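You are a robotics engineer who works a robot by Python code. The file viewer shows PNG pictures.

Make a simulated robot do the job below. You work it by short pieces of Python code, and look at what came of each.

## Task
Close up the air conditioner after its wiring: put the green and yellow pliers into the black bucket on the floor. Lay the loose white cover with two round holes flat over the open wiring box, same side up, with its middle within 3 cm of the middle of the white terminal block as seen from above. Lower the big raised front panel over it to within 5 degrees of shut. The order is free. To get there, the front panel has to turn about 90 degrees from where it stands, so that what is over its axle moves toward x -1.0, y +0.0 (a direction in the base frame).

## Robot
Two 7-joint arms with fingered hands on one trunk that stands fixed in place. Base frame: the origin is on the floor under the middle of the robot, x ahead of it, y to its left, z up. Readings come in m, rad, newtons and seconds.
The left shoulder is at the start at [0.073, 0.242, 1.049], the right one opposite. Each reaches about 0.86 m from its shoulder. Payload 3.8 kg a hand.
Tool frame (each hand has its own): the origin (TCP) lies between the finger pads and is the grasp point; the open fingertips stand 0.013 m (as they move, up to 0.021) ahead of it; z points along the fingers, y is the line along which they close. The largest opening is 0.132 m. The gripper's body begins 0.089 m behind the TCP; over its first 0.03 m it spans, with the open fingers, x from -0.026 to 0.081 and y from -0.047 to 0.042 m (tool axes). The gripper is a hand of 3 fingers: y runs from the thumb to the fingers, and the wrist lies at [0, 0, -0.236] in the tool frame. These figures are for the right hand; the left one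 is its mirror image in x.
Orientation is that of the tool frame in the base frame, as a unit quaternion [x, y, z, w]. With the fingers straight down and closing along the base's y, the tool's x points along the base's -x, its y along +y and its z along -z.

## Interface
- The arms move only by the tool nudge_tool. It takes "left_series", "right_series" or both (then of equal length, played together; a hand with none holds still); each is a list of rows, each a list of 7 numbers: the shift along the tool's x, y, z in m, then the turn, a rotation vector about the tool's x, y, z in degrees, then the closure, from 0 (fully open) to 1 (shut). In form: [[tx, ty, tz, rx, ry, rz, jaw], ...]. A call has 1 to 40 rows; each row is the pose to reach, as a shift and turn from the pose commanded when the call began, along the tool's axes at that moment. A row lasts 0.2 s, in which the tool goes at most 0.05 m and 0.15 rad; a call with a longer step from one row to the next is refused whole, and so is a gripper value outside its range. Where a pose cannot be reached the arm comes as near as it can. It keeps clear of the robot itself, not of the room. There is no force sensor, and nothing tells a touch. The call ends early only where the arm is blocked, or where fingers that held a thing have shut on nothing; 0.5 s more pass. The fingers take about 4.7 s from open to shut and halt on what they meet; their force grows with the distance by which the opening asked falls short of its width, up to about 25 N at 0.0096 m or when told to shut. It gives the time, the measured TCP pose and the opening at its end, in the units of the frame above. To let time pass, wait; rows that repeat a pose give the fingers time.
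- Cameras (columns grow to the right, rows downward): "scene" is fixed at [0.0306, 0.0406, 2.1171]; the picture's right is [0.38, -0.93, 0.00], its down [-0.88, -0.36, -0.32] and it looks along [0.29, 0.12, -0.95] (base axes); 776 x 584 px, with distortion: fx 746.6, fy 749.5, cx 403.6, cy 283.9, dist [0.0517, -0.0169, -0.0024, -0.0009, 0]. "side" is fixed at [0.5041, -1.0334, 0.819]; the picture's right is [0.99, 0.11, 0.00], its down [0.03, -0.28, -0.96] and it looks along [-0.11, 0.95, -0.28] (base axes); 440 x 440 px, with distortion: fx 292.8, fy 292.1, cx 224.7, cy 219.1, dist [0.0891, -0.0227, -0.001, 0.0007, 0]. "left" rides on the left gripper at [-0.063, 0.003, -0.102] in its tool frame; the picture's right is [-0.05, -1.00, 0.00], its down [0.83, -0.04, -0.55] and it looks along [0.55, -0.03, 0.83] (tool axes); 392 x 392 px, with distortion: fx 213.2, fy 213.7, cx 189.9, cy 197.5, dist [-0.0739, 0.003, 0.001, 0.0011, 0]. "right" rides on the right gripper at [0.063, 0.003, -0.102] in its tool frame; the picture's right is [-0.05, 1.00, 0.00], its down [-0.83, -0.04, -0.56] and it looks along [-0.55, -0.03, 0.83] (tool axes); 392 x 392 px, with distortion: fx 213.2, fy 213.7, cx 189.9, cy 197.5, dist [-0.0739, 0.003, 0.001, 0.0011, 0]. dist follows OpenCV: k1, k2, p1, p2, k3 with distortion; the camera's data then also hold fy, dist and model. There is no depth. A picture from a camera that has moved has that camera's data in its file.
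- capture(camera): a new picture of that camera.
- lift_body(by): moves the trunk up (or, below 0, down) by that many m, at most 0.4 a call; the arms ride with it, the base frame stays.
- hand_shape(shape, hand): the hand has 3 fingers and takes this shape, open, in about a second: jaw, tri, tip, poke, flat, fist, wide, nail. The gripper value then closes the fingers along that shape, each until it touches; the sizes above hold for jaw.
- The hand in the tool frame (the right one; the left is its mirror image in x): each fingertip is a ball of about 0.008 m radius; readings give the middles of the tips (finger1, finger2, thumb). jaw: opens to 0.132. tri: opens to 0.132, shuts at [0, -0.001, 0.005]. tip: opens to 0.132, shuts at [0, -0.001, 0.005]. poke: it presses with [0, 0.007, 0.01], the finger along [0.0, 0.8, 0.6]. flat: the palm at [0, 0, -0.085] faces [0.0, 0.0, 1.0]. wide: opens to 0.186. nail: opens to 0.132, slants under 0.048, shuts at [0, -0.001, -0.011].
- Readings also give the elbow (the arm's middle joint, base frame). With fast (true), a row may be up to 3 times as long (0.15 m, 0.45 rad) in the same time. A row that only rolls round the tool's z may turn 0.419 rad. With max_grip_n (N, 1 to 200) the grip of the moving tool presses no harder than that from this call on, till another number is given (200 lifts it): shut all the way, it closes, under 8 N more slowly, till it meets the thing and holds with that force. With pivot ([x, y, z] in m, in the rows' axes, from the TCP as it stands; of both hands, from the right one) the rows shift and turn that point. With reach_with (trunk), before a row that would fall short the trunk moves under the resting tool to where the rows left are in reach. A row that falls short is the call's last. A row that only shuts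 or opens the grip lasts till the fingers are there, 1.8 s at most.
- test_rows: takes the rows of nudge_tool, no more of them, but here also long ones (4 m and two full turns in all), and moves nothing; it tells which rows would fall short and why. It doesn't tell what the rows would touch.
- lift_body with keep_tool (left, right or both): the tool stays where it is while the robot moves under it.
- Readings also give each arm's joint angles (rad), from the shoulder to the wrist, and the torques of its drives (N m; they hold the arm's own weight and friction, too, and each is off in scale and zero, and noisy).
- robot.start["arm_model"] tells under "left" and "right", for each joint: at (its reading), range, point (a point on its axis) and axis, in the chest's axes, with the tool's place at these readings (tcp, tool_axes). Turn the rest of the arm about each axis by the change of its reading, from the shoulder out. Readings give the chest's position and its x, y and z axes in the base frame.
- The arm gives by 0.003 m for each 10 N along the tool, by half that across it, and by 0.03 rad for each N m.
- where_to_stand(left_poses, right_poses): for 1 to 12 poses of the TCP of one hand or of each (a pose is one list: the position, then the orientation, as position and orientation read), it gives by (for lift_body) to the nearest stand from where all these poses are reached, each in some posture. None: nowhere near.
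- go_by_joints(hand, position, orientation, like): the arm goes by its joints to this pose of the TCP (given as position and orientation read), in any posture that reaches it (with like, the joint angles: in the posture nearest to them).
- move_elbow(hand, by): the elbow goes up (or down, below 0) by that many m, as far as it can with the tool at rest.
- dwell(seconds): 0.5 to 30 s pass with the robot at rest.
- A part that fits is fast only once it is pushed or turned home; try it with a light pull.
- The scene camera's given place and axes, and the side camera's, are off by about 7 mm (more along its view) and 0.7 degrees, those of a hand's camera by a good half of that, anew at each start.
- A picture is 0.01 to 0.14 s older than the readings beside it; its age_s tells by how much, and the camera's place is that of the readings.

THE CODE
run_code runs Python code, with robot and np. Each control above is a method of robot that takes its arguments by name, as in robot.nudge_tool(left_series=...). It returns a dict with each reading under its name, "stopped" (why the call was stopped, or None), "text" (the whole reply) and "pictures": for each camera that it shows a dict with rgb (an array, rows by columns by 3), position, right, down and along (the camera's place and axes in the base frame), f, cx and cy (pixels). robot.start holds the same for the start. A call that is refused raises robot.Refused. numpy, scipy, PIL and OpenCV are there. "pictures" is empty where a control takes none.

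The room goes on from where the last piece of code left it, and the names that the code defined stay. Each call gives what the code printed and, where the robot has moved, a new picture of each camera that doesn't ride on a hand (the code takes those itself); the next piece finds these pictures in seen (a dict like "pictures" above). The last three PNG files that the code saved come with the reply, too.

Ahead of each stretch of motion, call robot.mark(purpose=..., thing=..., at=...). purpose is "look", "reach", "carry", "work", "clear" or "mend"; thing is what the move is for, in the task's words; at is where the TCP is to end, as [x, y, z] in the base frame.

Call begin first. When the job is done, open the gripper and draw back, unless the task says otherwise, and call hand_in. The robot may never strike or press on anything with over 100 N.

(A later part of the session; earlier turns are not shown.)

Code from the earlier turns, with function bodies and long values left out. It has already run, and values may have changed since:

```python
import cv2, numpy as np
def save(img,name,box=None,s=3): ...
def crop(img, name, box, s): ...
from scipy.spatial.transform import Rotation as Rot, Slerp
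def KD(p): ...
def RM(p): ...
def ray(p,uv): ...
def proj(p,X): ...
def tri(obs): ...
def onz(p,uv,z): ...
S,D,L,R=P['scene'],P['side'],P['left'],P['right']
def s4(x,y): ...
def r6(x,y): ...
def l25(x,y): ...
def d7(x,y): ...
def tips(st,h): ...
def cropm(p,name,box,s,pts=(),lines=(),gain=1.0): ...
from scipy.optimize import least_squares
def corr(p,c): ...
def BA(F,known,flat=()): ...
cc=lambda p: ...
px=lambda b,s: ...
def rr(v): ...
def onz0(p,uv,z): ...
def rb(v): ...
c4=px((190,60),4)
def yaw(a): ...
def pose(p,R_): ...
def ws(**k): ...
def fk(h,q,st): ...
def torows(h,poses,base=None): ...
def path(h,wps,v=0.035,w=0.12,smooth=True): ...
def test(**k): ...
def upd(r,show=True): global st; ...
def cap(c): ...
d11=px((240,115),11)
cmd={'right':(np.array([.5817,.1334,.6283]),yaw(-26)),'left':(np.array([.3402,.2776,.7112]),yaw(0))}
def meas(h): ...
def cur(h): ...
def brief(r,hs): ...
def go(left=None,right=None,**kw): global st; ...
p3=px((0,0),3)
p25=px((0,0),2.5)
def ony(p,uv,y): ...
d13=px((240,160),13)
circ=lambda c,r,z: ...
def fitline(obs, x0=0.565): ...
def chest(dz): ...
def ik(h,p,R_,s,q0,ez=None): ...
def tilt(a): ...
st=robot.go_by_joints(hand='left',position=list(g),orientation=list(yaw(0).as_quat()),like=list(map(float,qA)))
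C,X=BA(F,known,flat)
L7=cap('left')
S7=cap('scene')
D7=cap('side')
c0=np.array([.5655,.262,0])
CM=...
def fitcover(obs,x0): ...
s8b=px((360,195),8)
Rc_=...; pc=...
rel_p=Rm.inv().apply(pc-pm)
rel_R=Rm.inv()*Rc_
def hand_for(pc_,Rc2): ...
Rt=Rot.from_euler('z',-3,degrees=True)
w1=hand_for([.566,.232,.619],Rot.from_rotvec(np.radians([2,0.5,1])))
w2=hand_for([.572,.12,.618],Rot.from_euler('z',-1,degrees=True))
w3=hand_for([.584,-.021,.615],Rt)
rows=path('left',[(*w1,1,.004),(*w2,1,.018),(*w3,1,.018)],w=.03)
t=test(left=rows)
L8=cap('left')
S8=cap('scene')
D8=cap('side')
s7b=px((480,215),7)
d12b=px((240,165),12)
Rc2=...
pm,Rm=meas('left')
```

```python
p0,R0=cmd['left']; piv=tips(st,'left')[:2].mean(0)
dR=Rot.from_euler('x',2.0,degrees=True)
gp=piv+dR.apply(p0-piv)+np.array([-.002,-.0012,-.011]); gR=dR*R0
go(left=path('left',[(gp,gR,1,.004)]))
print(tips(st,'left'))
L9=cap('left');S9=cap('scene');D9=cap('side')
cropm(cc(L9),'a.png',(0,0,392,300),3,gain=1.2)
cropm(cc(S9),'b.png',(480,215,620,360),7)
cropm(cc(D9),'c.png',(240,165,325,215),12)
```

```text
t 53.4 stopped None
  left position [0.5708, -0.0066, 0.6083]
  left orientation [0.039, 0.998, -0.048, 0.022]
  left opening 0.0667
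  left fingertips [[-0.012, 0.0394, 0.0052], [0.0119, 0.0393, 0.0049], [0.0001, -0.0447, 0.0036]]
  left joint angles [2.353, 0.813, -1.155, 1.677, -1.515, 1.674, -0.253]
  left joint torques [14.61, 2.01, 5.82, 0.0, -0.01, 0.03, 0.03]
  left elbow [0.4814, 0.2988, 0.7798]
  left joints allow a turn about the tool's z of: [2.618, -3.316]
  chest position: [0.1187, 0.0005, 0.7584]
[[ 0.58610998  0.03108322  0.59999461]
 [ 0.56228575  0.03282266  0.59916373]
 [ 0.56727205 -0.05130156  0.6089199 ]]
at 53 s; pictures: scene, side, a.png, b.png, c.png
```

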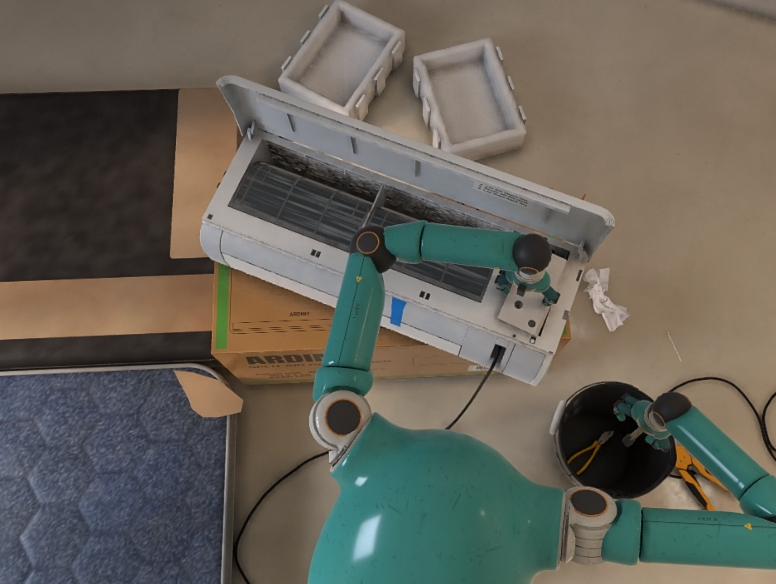

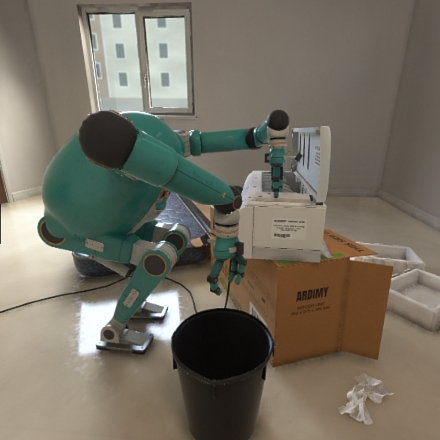

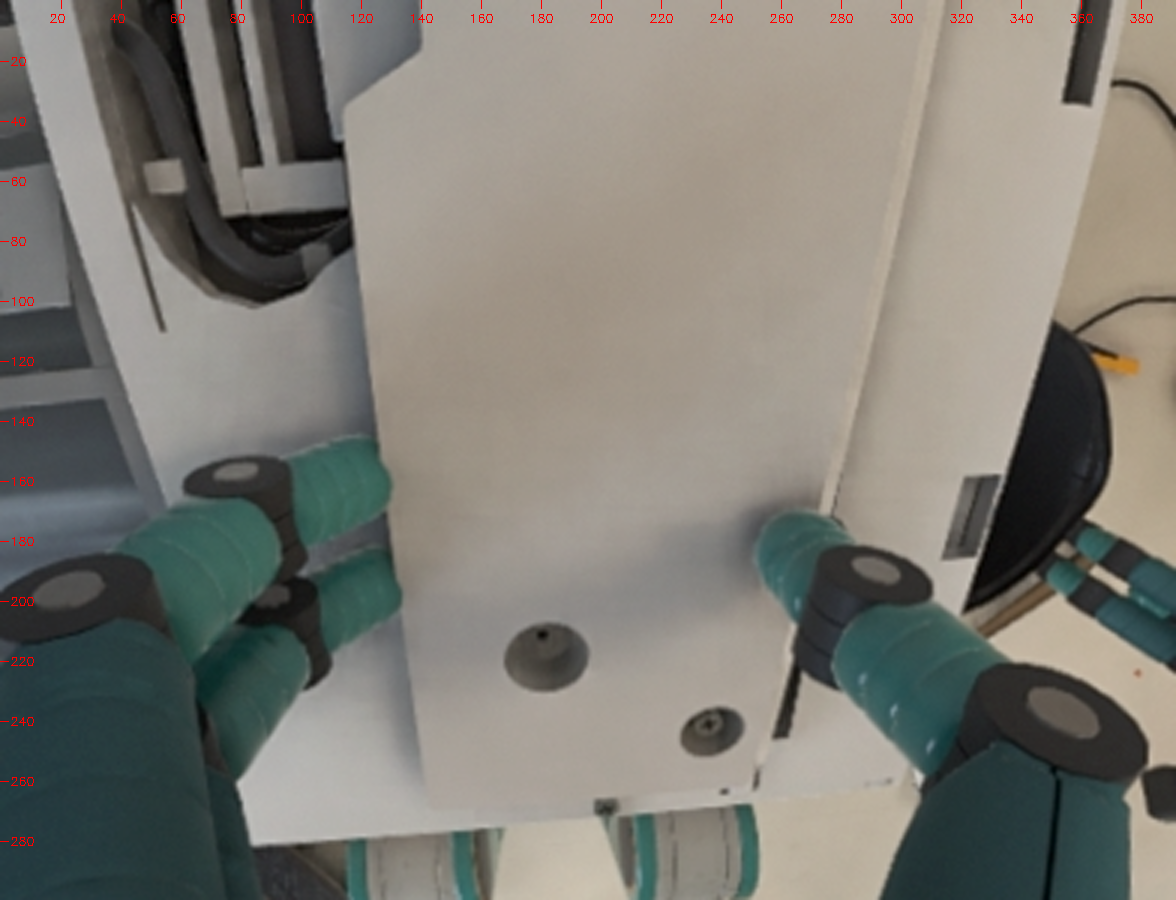

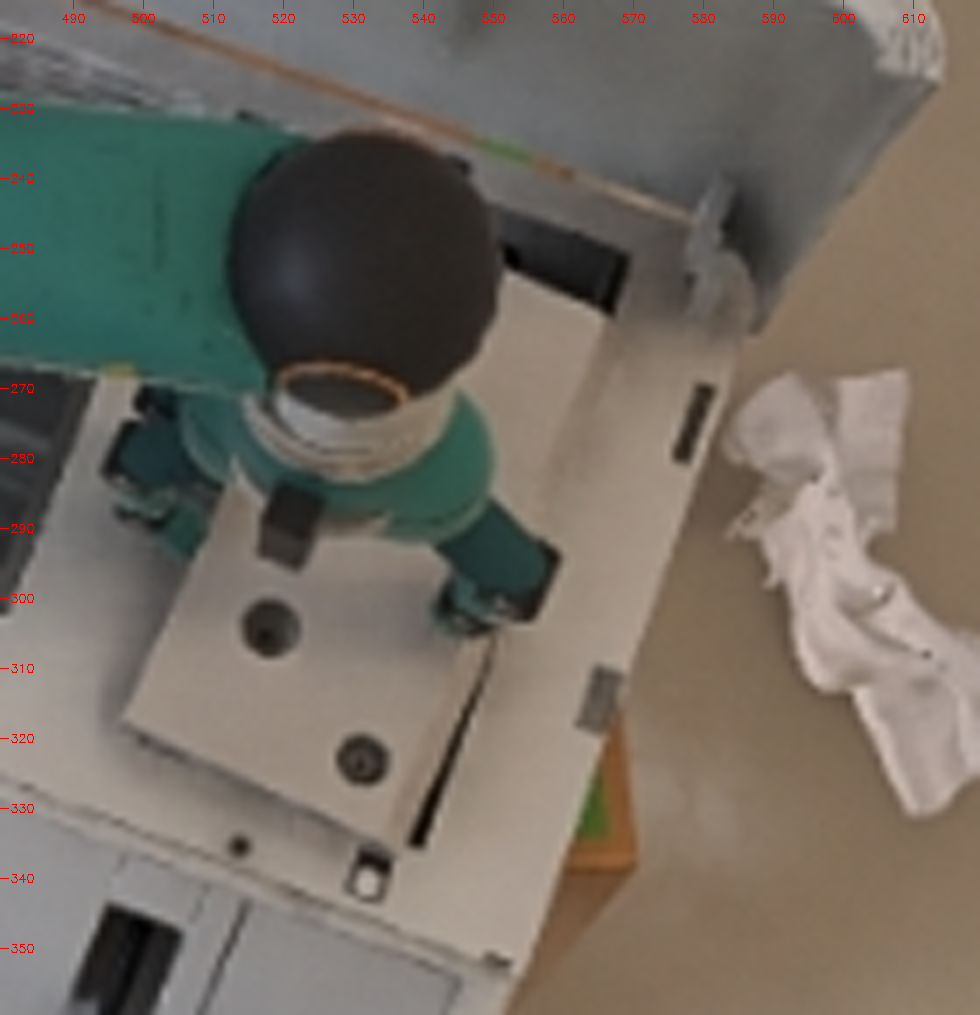

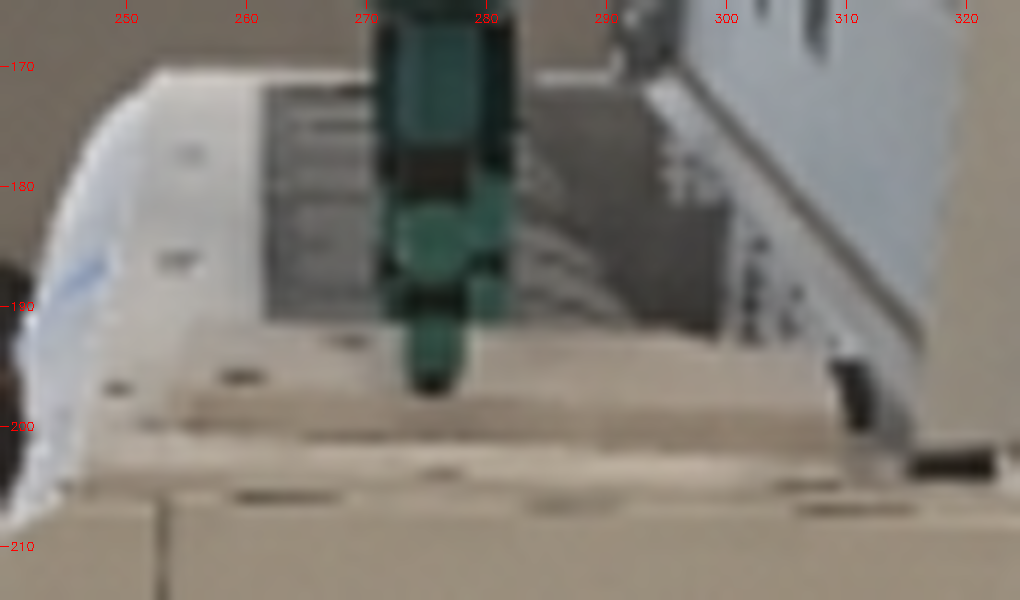

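```python
robot.mark(purpose='clear',thing='loose white cover',at=list(gp+[0,0,.04]))
go(left=[(gp,gR,.38)])
L10=cap('left')
cropm(cc(L10),'a.png',(0,0,392,300),3,gain=1.2)
cropm(cc(cap('scene')),'b.png',(480,215,620,360),7)
cropm(cc(cap('side')),'c.png',(240,165,325,215),12)
```

```text
t 54.7 stopped None
  left position [0.5706, -0.007, 0.6083]
  left orientation [0.038, 0.998, -0.044, 0.022]
  left opening 0.0831
  left fingertips [[-0.0123, 0.048, 0.0051], [0.0115, 0.0506, 0.0058], [0.0005, -0.0514, 0.0047]]
  left joint angles [2.354, 0.81, -1.157, 1.674, -1.517, 1.677, -0.253]
  left joint torques [14.73, 2.53, 5.72, -0.56, -0.03, 0.23, 0.04]
  left elbow [0.4849, 0.2981, 0.7842]
  left joints allow a turn about the tool's z of: [2.618, -3.316]
  chest position: [0.1187, 0.0004, 0.7584]
at 55 s; pictures: scene, side, a.png, b.png, c.png
```

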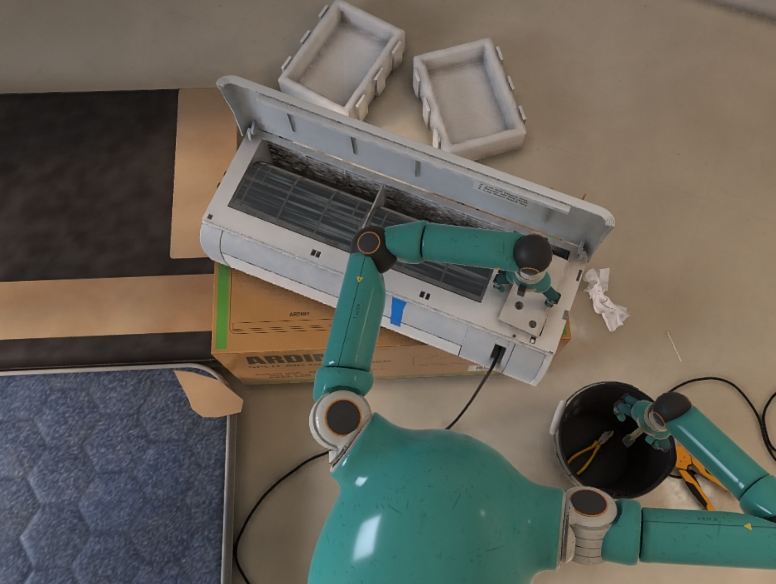

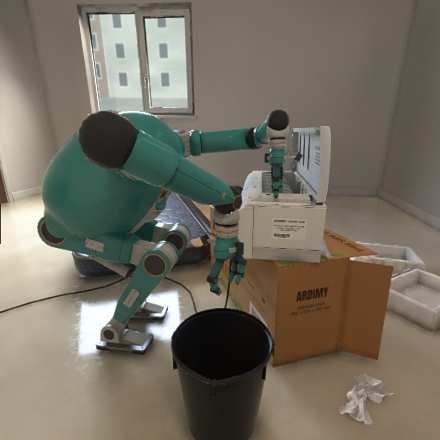

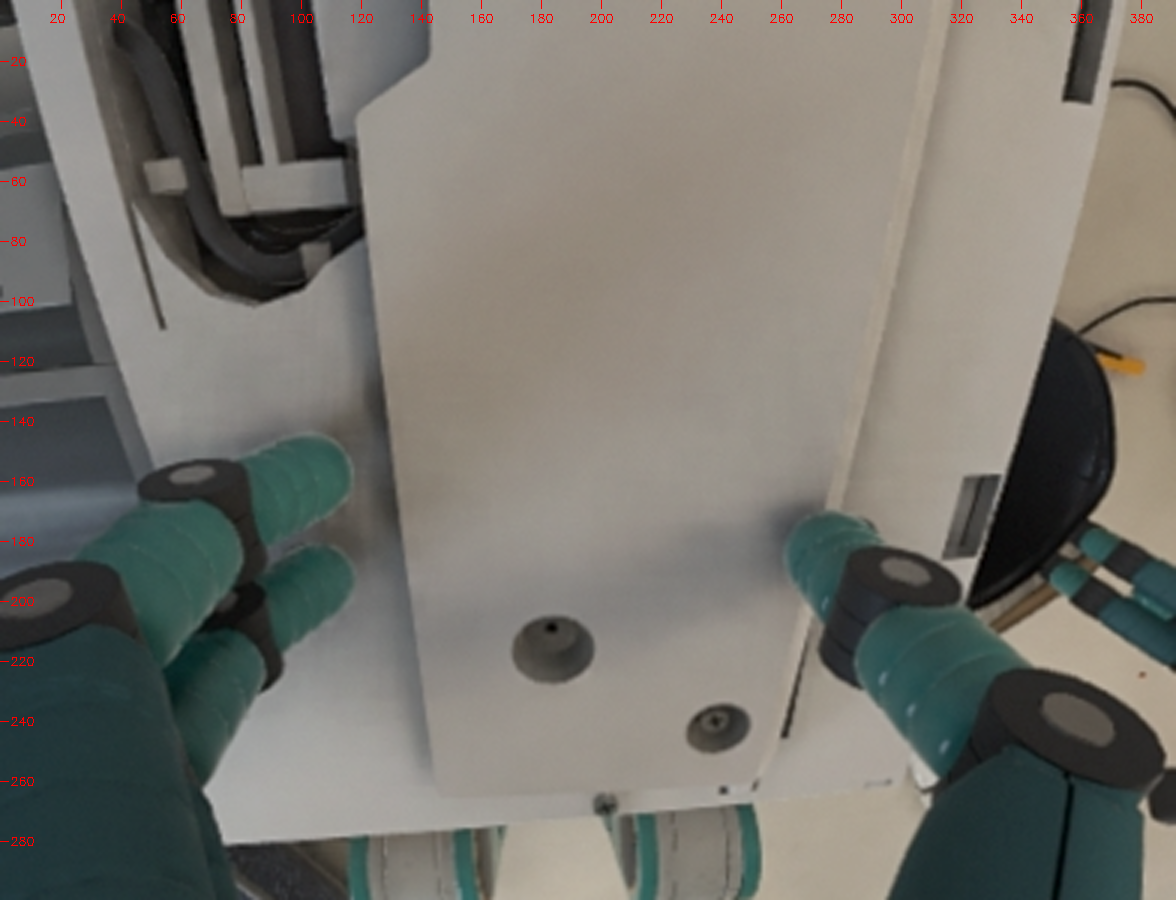

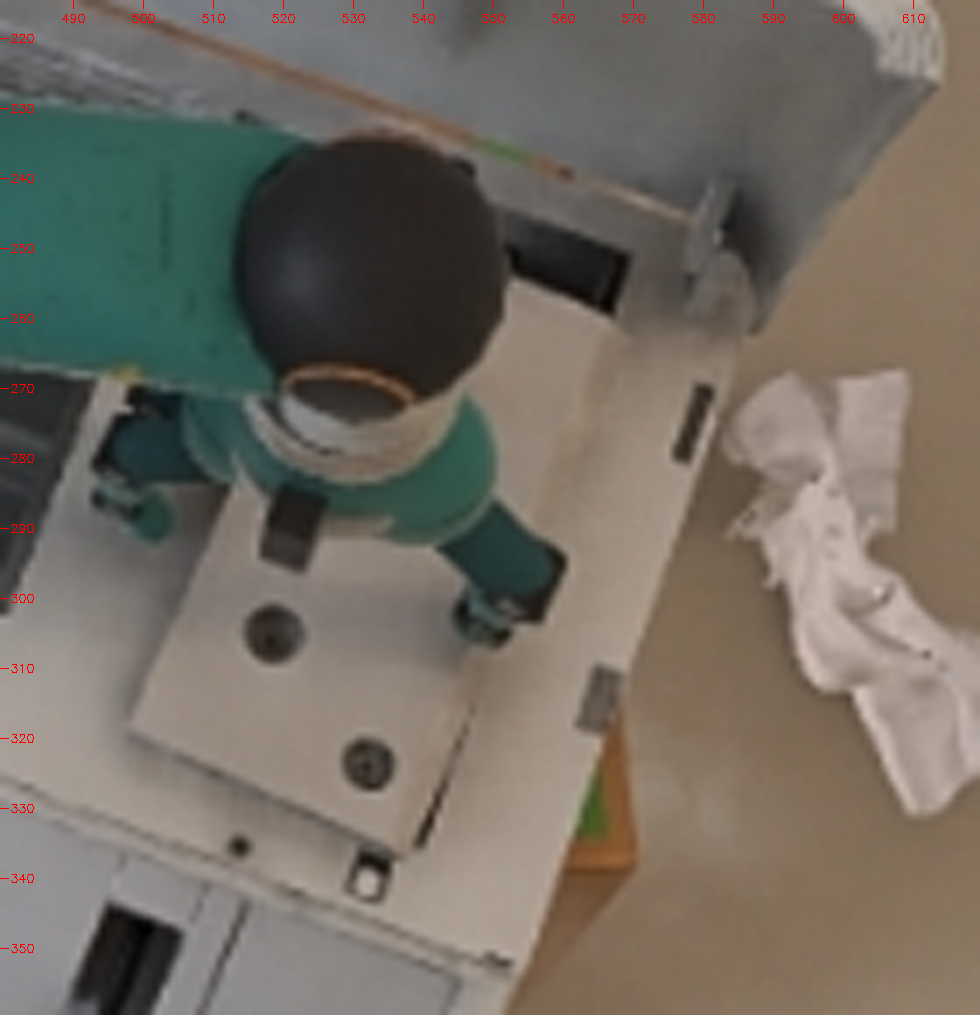

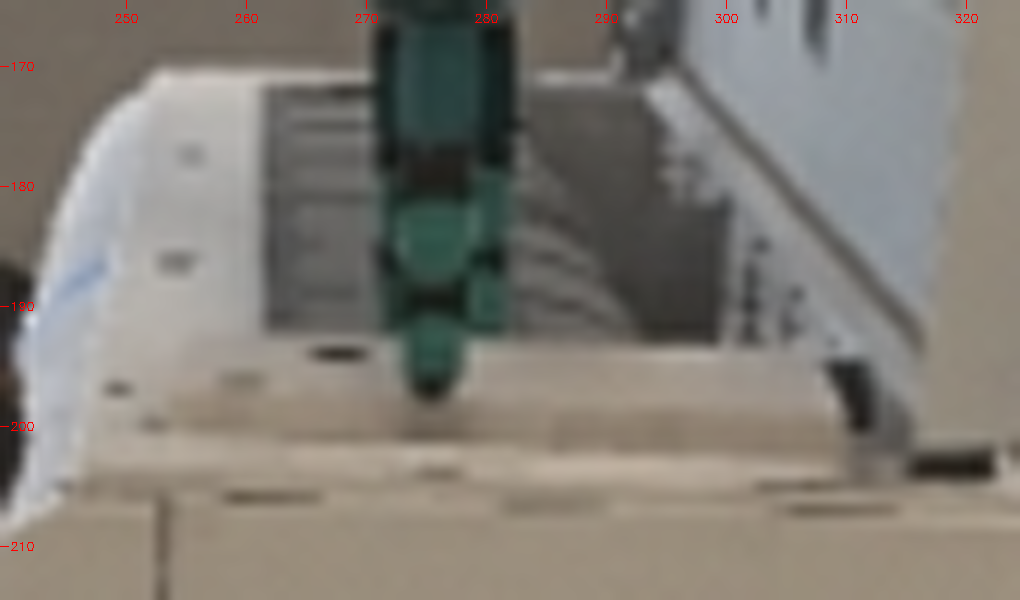

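```python
def fity(obs):
    A=[];bb=[]
    for p,u in obs:
        o,d=ray(cc(p),u); n=np.array([d[2],-d[0]]); n/=np.linalg.norm(n); A.append(n); bb.append(n@o[[0,2]])
    s=np.linalg.lstsq(np.array(A),np.array(bb),rcond=None)[0]; return s.round(4),(np.array(A)@s-bb).round(4)
print('rib low',fity([(R,r6(328,1003)),(R,r6(1005,975)),(S,c4(264,160)),(S,s4(915,248)),(D,d11(585,183)),(D,d11(827,213))]))
print('dark',fity([(R,r6(330,1052)),(R,r6(1008,1017)),(S,c4(272,135)),(S,s4(920,222)),(D,d11(585,143)),(D,d11(827,133))]))
print('outer',fity([(R,r6(150,1099)),(R,r6(1015,1058)),(S,c4(190,65)),(S,c4(920,335)),(S,s4(900,172))]))
for u in [(884,122),(975,122),(998,250),(985,600),(940,950),(838,958),(870,600)]: print(ony(cc(D),d11(*u),-.105))
def tiltf(a,ya): return Rot.from_euler('y',-a,degrees=True)*yaw(ya)
H=np.array([.692,0,.606])
for h,ys,qs in (('left',(.1,.25,.45),np.array([2.35,.9,-1.2,1.6,-1.5,1.6,0])),('right',(-.03,.1),np.array([2.4,.6,-1.2,1.3,1.5,-1.6,0]))):
 for ya in (-90,90):
  for dz in (-.3,-.15):
   for y in ys:
    q=qs.copy(); q[6]=np.radians(ya)*(1 if h=='left' else -1)-.4; out=[]
    for ang,tl in ((0,30),(20,38),(45,48),(70,58),(88,65)):
        p=H+Rot.from_euler('y',-ang,degrees=True).apply([0,y,.205])
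        q,e,el=ik(h,p,tiltf(tl,ya),chest(dz),q);out.append((e,q))
    print(h,ya,dz,y,[o_[0] for o_ in out],out[0][1],out[-1][1])
```

```text
rib low (array([0.682 , 0.8058]), array([ 0.0013,  0.0029, -0.0046,  0.0015,  0.0016, -0.0032]))
dark (array([0.6849, 0.826 ]), array([ 0.001 ,  0.0006, -0.0033,  0.002 ,  0.0003, -0.0009]))
outer (array([0.7016, 0.8296]), array([-0.0001,  0.0001, -0.0019, -0.002 ,  0.004 ]))
[ 0.6761 -0.105   0.8267]
[ 0.6988 -0.105   0.8263]
[ 0.7084 -0.105   0.7944]
[ 0.7156 -0.105   0.7031]
[ 0.7143 -0.105   0.6049]
[ 0.6869 -0.105   0.6019]
[ 0.6856 -0.105   0.7029]
left -90 -0.3 0.1 [0.0, 0.0, 0.0, 0.0411, 0.0515] [ 2.7   1.   -1.19  1.48 -1.71  1.74 -2.11] [ 2.96  0.45 -2.11  2.5  -2.11  1.82 -0.35]
left -90 -0.3 0.25 [0.0, 0.0, 0.0, 0.0525, 0.0885] [ 2.59  1.34 -1.1   1.57 -1.67  1.73 -2.36] [-0.82  1.87  1.57  2.5  -2.39  0.98 -1.71]
left -90 -0.3 0.45 [0.0, 0.0, 0.0, 0.0284, 0.0326] [ 2.51  1.62 -1.07  1.31 -1.62  1.65 -2.88] [ 2.12  2.56 -1.77  2.5  -2.85  0.4  -1.69]
left -90 -0.15 0.1 [0.0, 0.0, 0.0, 0.0011, 0.0] [ 2.3   0.99 -1.31  1.6  -1.85  1.45 -2.01] [ 2.5   0.24 -2.56  2.39 -2.66  1.78 -0.04]
left -90 -0.15 0.25 [0.0, 0.0, 0.0, 0.0395, 0.03] [ 2.19  1.35 -1.26  1.68 -1.77  1.35 -2.27] [ 0.24  0.3   0.16  2.5  -2.85  0.96 -2.99]
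left -90 -0.15 0.45 [0.0, 0.0, 0.0, 0.0, 0.0422] [ 2.08  1.64 -1.26  1.44 -1.55  1.19 -2.82] [ 2.6   2.53 -2.56  2.23 -2.85  0.26 -2.09]
left 90 -0.3 0.1 [0.0, 0.0, 0.0, 0.0412, 0.0515] [ 2.7   1.   -1.19  1.49 -1.71  1.74  1.03] [ 2.96  0.45 -2.11  2.5  -2.11  1.82  2.79]
left 90 -0.3 0.25 [0.0, 0.0, 0.0, 0.0526, 0.0885] [ 2.59  1.34 -1.1   1.57 -1.67  1.73  0.78] [-0.82  1.86  1.57  2.5  -2.39  0.98  1.43]
left 90 -0.3 0.45 [0.0, 0.0, 0.0, 0.0285, 0.0326] [ 2.51  1.62 -1.07  1.31 -1.62  1.65  0.26] [ 2.12  2.56 -1.77  2.5  -2.85  0.4   1.45]
left 90 -0.15 0.1 [0.0, 0.0, 0.0, 0.0017, 0.0] [ 2.3   0.99 -1.31  1.6  -1.85  1.45  1.13] [ 2.44  0.33 -2.5   2.39 -2.72  1.83  2.99]
left 90 -0.15 0.25 [0.0, 0.0, 0.0, 0.0395, 0.0053] [ 2.19  1.35 -1.26  1.69 -1.77  1.35  0.87] [ 0.35 -0.39  0.37  2.5  -2.85  1.02 -0.58]
left 90 -0.15 0.45 [0.0, 0.0, 0.0, 0.0, 0.0422] [ 2.08  1.64 -1.26  1.44 -1.55  1.19  0.33] [ 2.6   2.53 -2.56  2.23 -2.85  0.26  1.05]
right -90 -0.3 -0.03 [0.0, 0.0, 0.0, 0.0049, 0.0112] [ 2.71  0.8  -1.18  1.36  1.38 -1.77  1.09] [ 2.96  0.42 -2.02  2.5   0.98 -1.82  2.76]
right -90 -0.3 0.1 [0.0, 0.0, 0.0, 0.0, 0.0] [ 2.82  0.41 -1.26  0.92  1.35 -1.7   1.07] [ 2.71  0.25 -1.71  2.13  0.89 -2.    2.42]
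right -90 -0.15 -0.03 [0.0, 0.0, 0.0, 0.0, 0.0] [ 2.32  0.8  -1.3   1.47  1.25 -1.49  1.19] [ 2.09  0.49 -2.03  2.26  0.25 -2.    2.42]
right -90 -0.15 0.1 [0.0, 0.0, 0.0, 0.0, 0.0] [ 2.43  0.41 -1.35  1.06  1.26 -1.47  1.19] [ 2.14  0.16 -1.88  1.88  0.43 -1.93  2.33]
right 90 -0.3 -0.03 [0.0, 0.0, 0.0, 0.005, 0.0112] [ 2.71  0.8  -1.18  1.36  1.38 -1.77 -2.05] [ 2.96  0.42 -2.02  2.5   0.98 -1.82 -0.38]
right 90 -0.3 0.1 [0.0, 0.0, 0.0, 0.0, 0.0] [ 2.82  0.41 -1.26  0.92  1.35 -1.7  -2.07] [ 2.71  0.25 -1.71  2.13  0.89 -2.   -0.72]
right 90 -0.15 -0.03 [0.0, 0.0, 0.0, 0.0, 0.0] [ 2.32  0.8  -1.3   1.47  1.25 -1.49 -1.95] [ 2.09  0.49 -2.03  2.26  0.25 -2.   -0.72]
right 90 -0.15 0.1 [0.0, 0.0, 0.0, 0.0, 0.0] [ 2.43  0.41 -1.35  1.06  1.26 -1.47 -1.95] [ 2.13  0.16 -1.88  1.88  0.43 -1.93 -0.81]
at 55 s; pictures: none, as the robot has not moved
```

```python
def cage(ang,tl,y,H,ut=-.024,rt=.205,uf=.030):
    # thumb ball at (ut,rt) in panel frame, finger balls at u=uf
    Rp=Rot.from_euler('y',-ang,degrees=True); Rh=tiltf(tl,-90)
    th=H+Rp.apply([ut,y,rt]); d=(uf-ut)/np.cos(np.radians(ang-tl))
    p=th-Rh.apply([0,-d/2-.001,.0045]); return p,Rh,1-(d-.017)/.132
for y in (.15,.22,.3):
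    q=np.array([2.5,1.2,-1.3,1.4,-1.5,1.7,-2.1]);print('--',y)
    for ang,tl in ((0,12),(20,22),(45,34),(70,43),(83,47)):
        p,Rh,gc=cage(ang,tl,y,H)
        if ang==0: print('   pre',*ik('left',p+[0,0,.055],Rh,st,q))
        q,e,el=ik('left',p,Rh,st,q);print(ang,p.round(3),round(gc,2),q,e,el)
```

```text
-- 0.15
   pre [ 2.9   0.82 -1.31  0.78 -1.52  1.99 -2.55] 0.0 [0.435 0.277 0.938]
0 [0.695 0.15  0.821] 0.71 [ 2.78  0.93 -1.28  1.05 -1.5   1.91 -2.41] 0.0 [0.444 0.315 0.907]
20 [0.624 0.15  0.805] 0.72 [ 2.74  1.19 -1.21  1.67 -1.48  1.82 -2.05] 0.0 [0.415 0.391 0.894]
45 [0.551 0.15  0.754] 0.71 [ 2.68  1.36 -1.18  2.24 -1.59  1.72 -1.7 ] 0.0 [0.388 0.438 0.876]
70 [0.511 0.15  0.678] 0.67 [ 2.17  1.19 -0.75  2.5  -1.86  2.   -1.52] 0.0179 [0.431 0.42  0.772]
83 [0.506 0.15  0.635] 0.62 [ 2.1   1.14 -0.86  2.5  -2.01  2.   -1.49] 0.0403 [0.438 0.41  0.748]
-- 0.22
   pre [ 2.89  0.97 -1.33  0.84 -1.52  2.   -2.64] 0.0 [0.426 0.323 0.934]
0 [0.695 0.22  0.821] 0.71 [ 2.76  1.08 -1.28  1.09 -1.51  1.92 -2.52] 0.0 [0.43  0.359 0.9  ]
20 [0.624 0.22  0.805] 0.72 [ 2.72  1.36 -1.21  1.71 -1.47  1.81 -2.19] 0.0 [0.385 0.437 0.883]
45 [0.551 0.22  0.754] 0.71 [ 2.66  1.61 -1.18  2.27 -1.55  1.65 -1.89] 0.0 [0.331 0.492 0.862]
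70 [0.511 0.22  0.678] 0.67 [ 1.74  1.32 -0.23  2.5  -1.83  2.   -1.83] 0.0239 [0.375 0.479 0.718]
83 [0.506 0.22  0.635] 0.62 [ 1.56  1.23 -0.18  2.5  -1.99  2.   -1.92] 0.048 [0.369 0.474 0.67 ]
-- 0.3
   pre [ 2.91  1.09 -1.38  0.8  -1.53  2.   -2.81] 0.0 [0.412 0.359 0.931]
0 [0.695 0.3   0.821] 0.71 [ 2.75  1.21 -1.28  1.06 -1.53  1.94 -2.68] 0.0 [0.412 0.396 0.893]
20 [0.624 0.3   0.805] 0.72 [ 2.7   1.53 -1.22  1.68 -1.46  1.8  -2.39] 0.0 [0.348 0.476 0.871]
45 [0.551 0.3   0.754] 0.71 [ 2.66  1.86 -1.22  2.25 -1.52  1.56 -2.16] 0.0 [0.26  0.53  0.845]
70 [0.511 0.3   0.678] 0.67 [ 1.32  2.56 -0.38  2.5  -1.55  0.67 -2.  ] 0.0136 [0.138 0.462 0.974]
83 [0.506 0.3   0.635] 0.62 [ 1.15  2.56 -0.41  2.5  -1.78  0.53 -1.83] 0.0366 [0.166 0.454 0.98 ]
at 55 s; pictures: none, as the robot has not moved
```

```python
for dz,y in ((-.3,.07),(-.15,.1),(-.15,.2),(-.1,.1),(-.1,.2),(-.06,.2),(-.06,.28)):
    q=np.array([2.3,1.0,-1.3,1.4,-1.5,1.5,-2.1]);print('--',dz,y); s_=chest(dz)
    for ang,tl in ((0,15),(20,23),(45,33),(70,41),(83,44)):
        p,Rh,gc=cage(ang,tl,y,H,rt=.21)
        if ang==0: print('   pre',*ik('left',p+[0,0,.05],Rh,s_,q))
        q,e,el=ik('left',p,Rh,s_,q)
        if ang in(0,70,83):print(ang,p.round(3),round(gc,2),q,e,el)
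    print('end',*ik('left',np.array([.465,y,.605]),tiltf(35,-90),s_,q))
```

```text
-- -0.3 0.07
   pre [ 2.92  0.66 -1.31  0.73 -1.53  1.93 -2.45] 0.0 [0.436 0.225 0.944]
0 [0.695 0.07  0.828] 0.71 [ 2.82  0.77 -1.29  0.99 -1.52  1.86 -2.31] 0.0 [0.45  0.26  0.916]
70 [0.508 0.07  0.68 ] 0.66 [ 2.64  1.05 -1.31  2.46 -1.83  1.78 -1.2 ] 0.0 [0.446 0.354 0.869]
83 [0.503 0.07  0.636] 0.6 [ 2.34  0.92 -1.17  2.5  -2.06  2.   -1.2 ] 0.0066 [0.473 0.332 0.784]
end [ 2.28  0.88 -1.13  2.5  -1.91  2.   -1.12] 0.0116 [0.478 0.321 0.766]
-- -0.15 0.1
   pre [ 2.48  0.84 -1.33  1.13 -1.54  1.66 -2.31] 0.0 [0.427 0.299 1.023]
0 [0.695 0.1   0.828] 0.71 [ 2.39  0.87 -1.35  1.23 -1.57  1.58 -2.25] 0.0 [0.431 0.312 0.999]
70 [0.508 0.1   0.68 ] 0.66 [ 2.06  1.05 -1.5   2.45 -2.41  1.64 -1.23] 0.0 [0.414 0.388 0.912]
83 [0.503 0.1   0.636] 0.6 [ 1.96  0.99 -1.61  2.44 -2.63  1.66 -1.17] 0.0 [0.416 0.38  0.877]
end [ 1.92  0.98 -1.6   2.45 -2.52  1.63 -1.15] 0.0 [0.415 0.379 0.864]
-- -0.15 0.2
   pre [ 2.42  1.07 -1.31  1.23 -1.53  1.66 -2.44] 0.0 [0.404 0.369 1.016]
0 [0.695 0.2   0.828] 0.71 [ 2.34  1.1  -1.33  1.33 -1.55  1.57 -2.39] 0.0 [0.405 0.382 0.994]
70 [0.508 0.2   0.68 ] 0.66 [ 0.99  0.69 -0.2   2.5  -2.76  2.   -2.34] 0.0071 [0.268 0.395 0.654]
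83 [0.503 0.2   0.636] 0.6 [ 0.88  0.88 -0.39  2.5  -2.85  1.74 -2.14] 0.0058 [0.238 0.446 0.676]
end [ 0.78  0.67 -0.28  2.5  -2.85  1.89 -2.33] 0.009 [0.205 0.404 0.629]
-- -0.1 0.1
   pre [ 2.35  0.83 -1.37  1.15 -1.56  1.56 -2.3 ] 0.0 [0.42  0.302 1.052]
0 [0.695 0.1   0.828] 0.71 [ 2.27  0.84 -1.39  1.22 -1.59  1.48 -2.25] 0.0 [0.424 0.311 1.029]
70 [0.508 0.1   0.68 ] 0.66 [ 1.9   1.   -1.57  2.36 -2.56  1.57 -1.23] 0.0 [0.401 0.386 0.932]
83 [0.503 0.1   0.636] 0.6 [ 1.81  0.94 -1.66  2.32 -2.77  1.58 -1.17] 0.0 [0.399 0.379 0.896]
end [ 1.77  0.93 -1.66  2.33 -2.66  1.55 -1.17] 0.0 [0.396 0.378 0.885]
-- -0.1 0.2
   pre [ 2.29  1.05 -1.35  1.25 -1.54  1.55 -2.43] 0.0 [0.396 0.372 1.048]
0 [0.695 0.2   0.828] 0.71 [ 2.21  1.07 -1.37  1.32 -1.58  1.46 -2.39] 0.0 [0.397 0.381 1.027]
70 [0.508 0.2   0.68 ] 0.66 [ 1.73  1.37 -1.48  2.47 -2.65  1.36 -1.4 ] 0.0 [0.322 0.484 0.946]
83 [0.503 0.2   0.636] 0.6 [ 1.43  1.29 -1.32  2.42 -2.85  1.4  -1.45] 0.0031 [0.307 0.487 0.885]
end [ 1.4   1.28 -1.35  2.44 -2.76  1.39 -1.45] 0.0 [0.303 0.487 0.877]
-- -0.06 0.2
   pre [ 2.19  1.03 -1.38  1.25 -1.56  1.47 -2.43] 0.0 [0.391 0.371 1.073]
0 [0.695 0.2   0.828] 0.71 [ 2.12  1.03 -1.4   1.29 -1.6   1.38 -2.39] 0.0 [0.393 0.377 1.051]
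70 [0.508 0.2   0.68 ] 0.66 [ 1.6   1.3  -1.51  2.38 -2.76  1.31 -1.39] 0.0 [0.316 0.478 0.962]
83 [0.503 0.2   0.636] 0.6 [ 1.52  1.23 -1.53  2.3  -2.85  1.31 -1.37] 0.0129 [0.318 0.47  0.933]
end [ 1.42  1.22 -1.53  2.32 -2.85  1.3  -1.37] 0.0 [0.307 0.475 0.914]
-- -0.06 0.28
   pre [ 2.15  1.17 -1.36  1.24 -1.54  1.45 -2.58] 0.0 [0.368 0.412 1.07 ]
0 [0.695 0.28  0.828] 0.71 [ 2.07  1.17 -1.39  1.28 -1.56  1.36 -2.55] 0.0 [0.368 0.418 1.05 ]
70 [0.508 0.28  0.68 ] 0.66 [ 1.48  1.56 -1.46  2.37 -2.79  1.05 -1.47] 0.0 [0.251 0.525 0.997]
83 [0.503 0.28  0.636] 0.6 [ 0.5   1.02 -0.32  2.27 -2.85  1.2  -2.19] 0.0054 [0.136 0.5   0.797]
end [ 0.47  1.02 -0.36  2.29 -2.8   1.27 -2.18] 0.0 [0.127 0.5   0.796]
at 55 s; pictures: none, as the robot has not moved
```

```python
robot.mark(purpose='reach',thing='big raised front panel',at=[.695,.1,.82])
rows=path('left',[(gp+[0,0,.025],gR,.38,.013),([.58,.085,.725],tiltf(10,-90),.52)],w=.135)
t=test(left=rows);print(len(rows),t)
if t.startswith('every'):
    go(left=rows)
    st=robot.lift_body(by=.15); brief(st,['left','right'])
    cmd['left']=meas('left');cmd['right']=meas('right')
L11=cap('left');S11=cap('scene');D11=cap('side')
cropm(cc(L11),'a.png',(0,0,392,392),2.5,gain=1.2)
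cropm(cc(S11),'b.png',(480,215,620,360),7)
cropm(cc(D11),'c.png',(235,90,345,215),9)
```

```text
14 every row is in reach
left fingertips at the last pose, as now bent (base frame): [[0.629, 0.073, 0.729], [0.631, 0.097, 0.729], [0.531, 0.085, 0.713]]
t 58.0 stopped None
  left position [0.5809, 0.0857, 0.7259]
  left orientation [0.705, 0.703, 0.063, 0.063]
  left opening 0.0627
  left fingertips [[-0.0124, 0.039, 0.0042], [0.0123, 0.0395, 0.0059], [-0.0006, -0.0413, 0.0042]]
  left joint angles [2.553, 1.026, -1.112, 1.737, -1.428, 1.868, -1.843]
  left joint torques [14.15, 2.05, 6.46, -1.29, -0.04, 0.11, 0.01]
  left elbow [0.4537, 0.3542, 0.8533]
  left joints allow a turn about the tool's z of: [1.047, -4.887]
  chest position: [0.119, -0.0002, 0.7578]
t 60.4 stopped None
  left position [0.5806, 0.0841, 0.8741]
  left orientation [0.705, 0.704, 0.061, 0.062]
  left opening 0.0633
  left fingertips [[-0.0119, 0.0395, 0.0052], [0.0123, 0.0395, 0.0059], [-0.0006, -0.0413, 0.0042]]
  left joint angles [2.264, 0.897, -0.963, 1.562, -1.588, 1.923, -1.976]
  left joint torques [15.87, 2.78, 6.53, -0.37, -0.06, 0.07, 0.05]
  left elbow [0.4221, 0.3328, 0.9848]
  right position [0.434, -0.3461, 0.5683]
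  right orientation [0.233, 0.972, 0.001, -0.003]
  right opening 0.0563
  right fingertips [[0.0118, 0.0363, -0.005], [-0.0127, 0.0358, -0.0056], [-0.0004, -0.0372, -0.0069]]
  right joint angles [1.091, 1.614, -0.745, 2.112, 1.396, -1.278, -0.246]
  right joint torques [7.59, 13.85, 6.2, 1.35, 0.09, -0.01, -0.04]
  right elbow [0.2268, -0.5439, 0.8934]
  chest position: [0.0724, 0.0008, 0.9198]
at 60 s; pictures: scene, side, a.png, b.png, c.png
```

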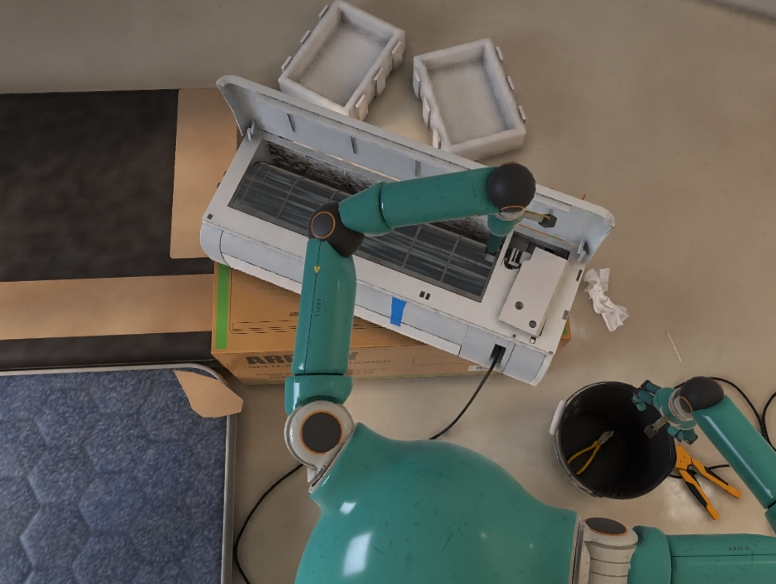

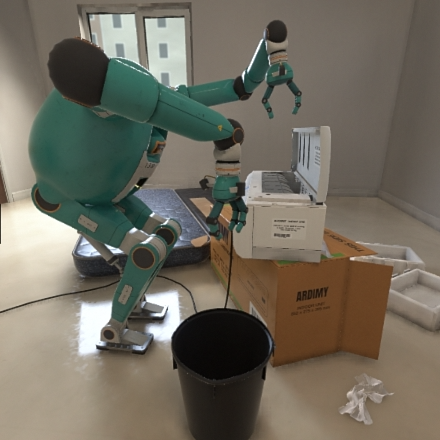

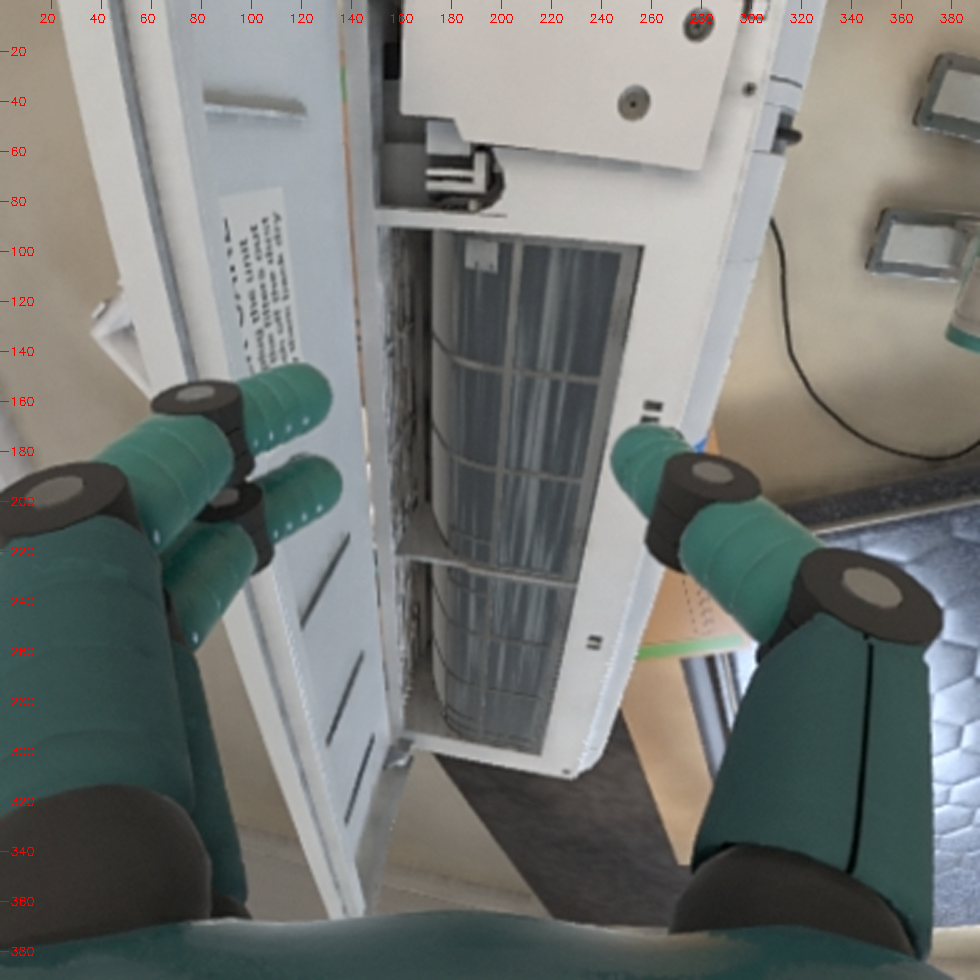

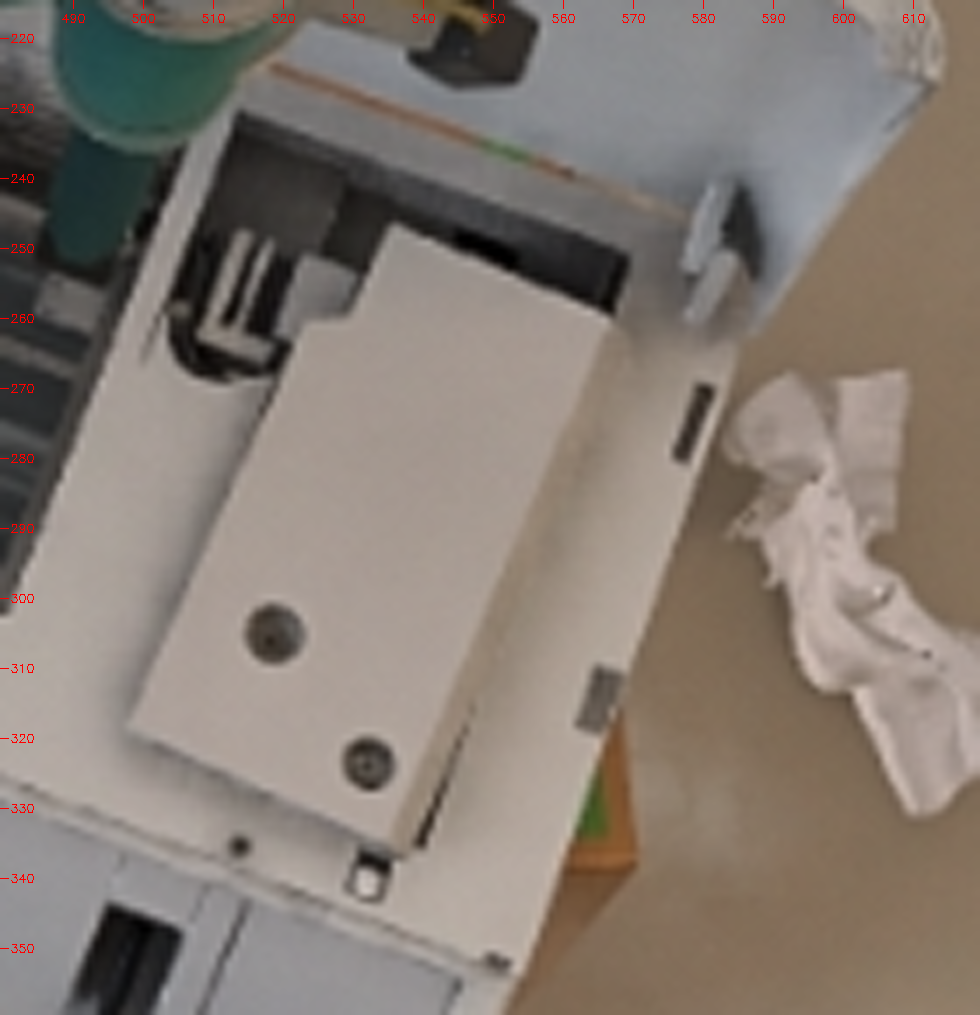

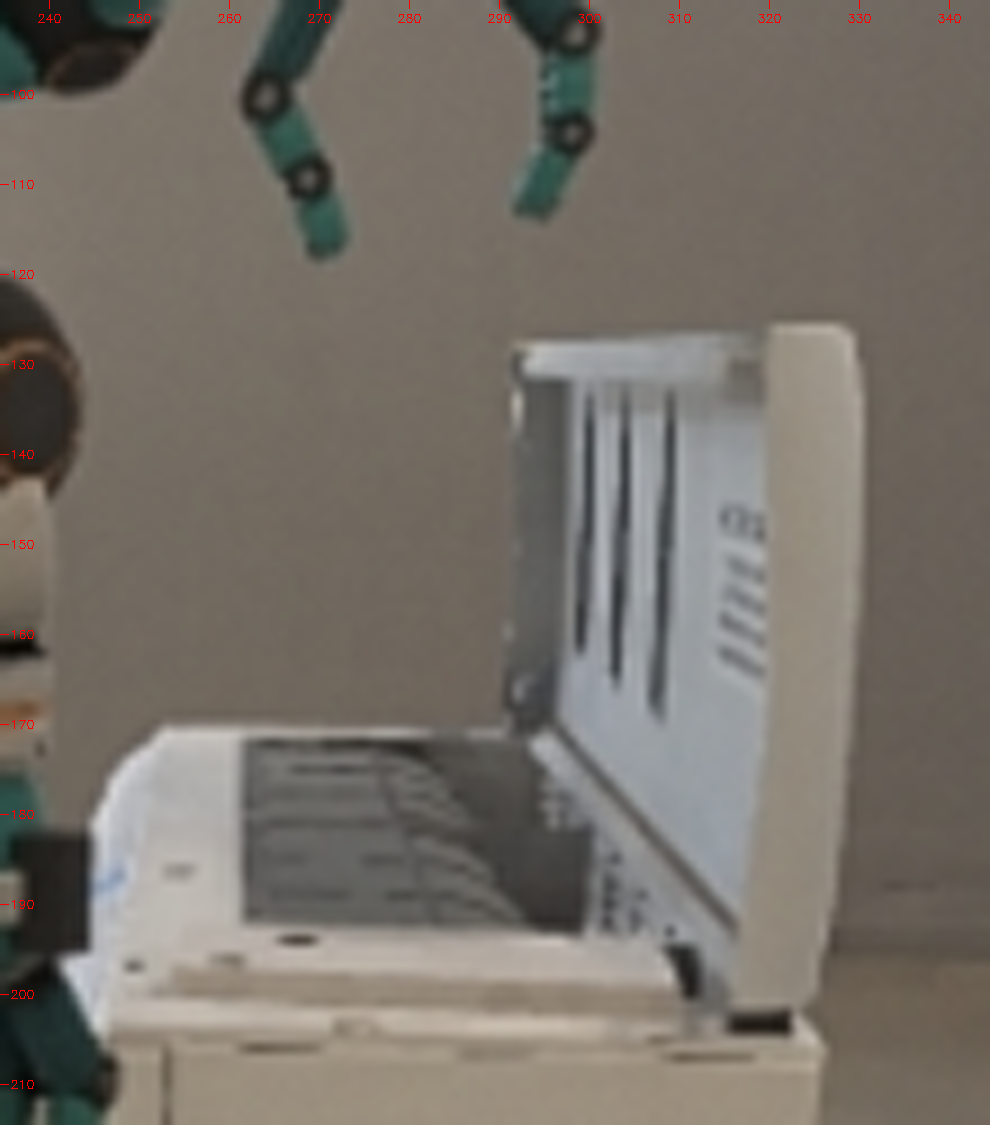

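```python
d9=px((235,90),9)
pc3,Rc3=fitcover([(L11,'h1',p25(698,24)),(L11,'h2',p25(633,103)),(L11,'nl',p25(699,168)),(L11,'fl',p25(402,113)),(S11,'h1',s7b(369,764)),(S11,'h2',s7b(274,633)),(S11,'fr',s7b(611,317)),(S11,'fl',s7b(394,221)),(S11,'nl',s7b(129,728)),(S11,'n2',s7b(305,324)),(D11,'h2',d9(297,939)),(D11,'h1',d9(228,960))],[.585,-.02,.6])
print('offset to block',np.linalg.norm(pc3[:2]-[.5858,-.0078]))
print('outer',fity([(R,r6(150,1099)),(R,r6(1015,1058)),(L11,p25(62,0)),(L11,p25(150,390)),(L11,p25(330,915))]))
print('rib low',fity([(R,r6(328,1003)),(R,r6(1005,975)),(L11,p25(155,0)),(L11,p25(222,370))]))
print('rib hi',fity([(R,r6(330,1048)),(R,r6(1008,1013)),(L11,p25(124,0)),(L11,p25(196,370))]))
Y=.10
p,Rh,gc=cage(0,10,Y,H,rt=.193)
rows=path('left',[([.66,Y,.868],Rh,.58),(p+[-.003,0,.045],Rh,.62,.025),(p,Rh,.66,.015)])
def arc(a0,a1,H,step=3.5):
    out=[]
    for an in np.linspace(a0,a1,int(np.ceil((a1-a0)/step))+1)[1:]:
        out.append(cage(an,np.interp(an,[0,20,45,70,83],[10,20,31,39,42]),Y,H,rt=np.interp(an,[0,20,60],[.193,.2,.207])))
    return out
t=test(left=rows+arc(0,83,H));print(t)
if t.startswith('every'): go(left=rows)
cropm(cc(cap('left')),'a.png',(0,0,392,392),2.5,gain=1.2)
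cropm(cc(cap('side')),'c.png',(235,90,345,215),9,tips(st,'left'))
```

```text
mid [ 0.5877 -0.0207  0.5981] rot deg [-3.1 -1.8 -4.3] res 5.4
  h1 [ 0.5151 -0.0392  0.597 ]
  h2 [5.439e-01 3.000e-04 5.957e-01]
  n1 [0.649  0.0098 0.5982]
  n2 [0.6427 0.022  0.5974]
  nr [ 0.4931 -0.0515  0.597 ]
  nl [0.4995 0.0326 0.5926]
  fr [ 0.676  -0.0648  0.6031]
  fl [0.6815 0.0072 0.5993]
  lf [ 0.6756 -0.0743  0.5936]
  ln [ 0.4927 -0.0608  0.5875]
offset to block 0.01304395460415002
outer (array([0.7095, 0.8227]), array([-0.0002, -0.0001,  0.0004,  0.0017, -0.0017]))
rib low (array([0.7149, 0.775 ]), array([-0.0009,  0.0009,  0.0003, -0.0003]))
rib hi (array([0.6976, 0.813 ]), array([ 0.0002, -0.0002, -0.0001,  0.0001]))
every row is in reach
left fingertips at the last pose, as now bent (base frame): [[0.541, 0.089, 0.66], [0.54, 0.113, 0.659], [0.48, 0.101, 0.606]]
t 62.2 stopped None
  left position [0.6948, 0.1016, 0.8079]
  left orientation [0.704, 0.705, 0.063, 0.061]
  left opening 0.045
  left fingertips [[-0.0123, 0.0315, 0.0048], [0.012, 0.031, 0.0052], [-0.0004, -0.0317, 0.0044]]
  left joint angles [2.299, 0.789, -1.225, 1.084, -1.637, 1.662, -2.342]
  left joint torques [17.63, 3.89, 6.03, 0.09, -0.02, 0.02, 0.07]
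  left elbow [0.4338, 0.2924, 0.9744]
  left joints allow a turn about the tool's z of: [0.524, -5.411]
  chest position: [0.0724, -0.0007, 0.9175]
at 62 s; pictures: scene, side, a.png, c.png
```

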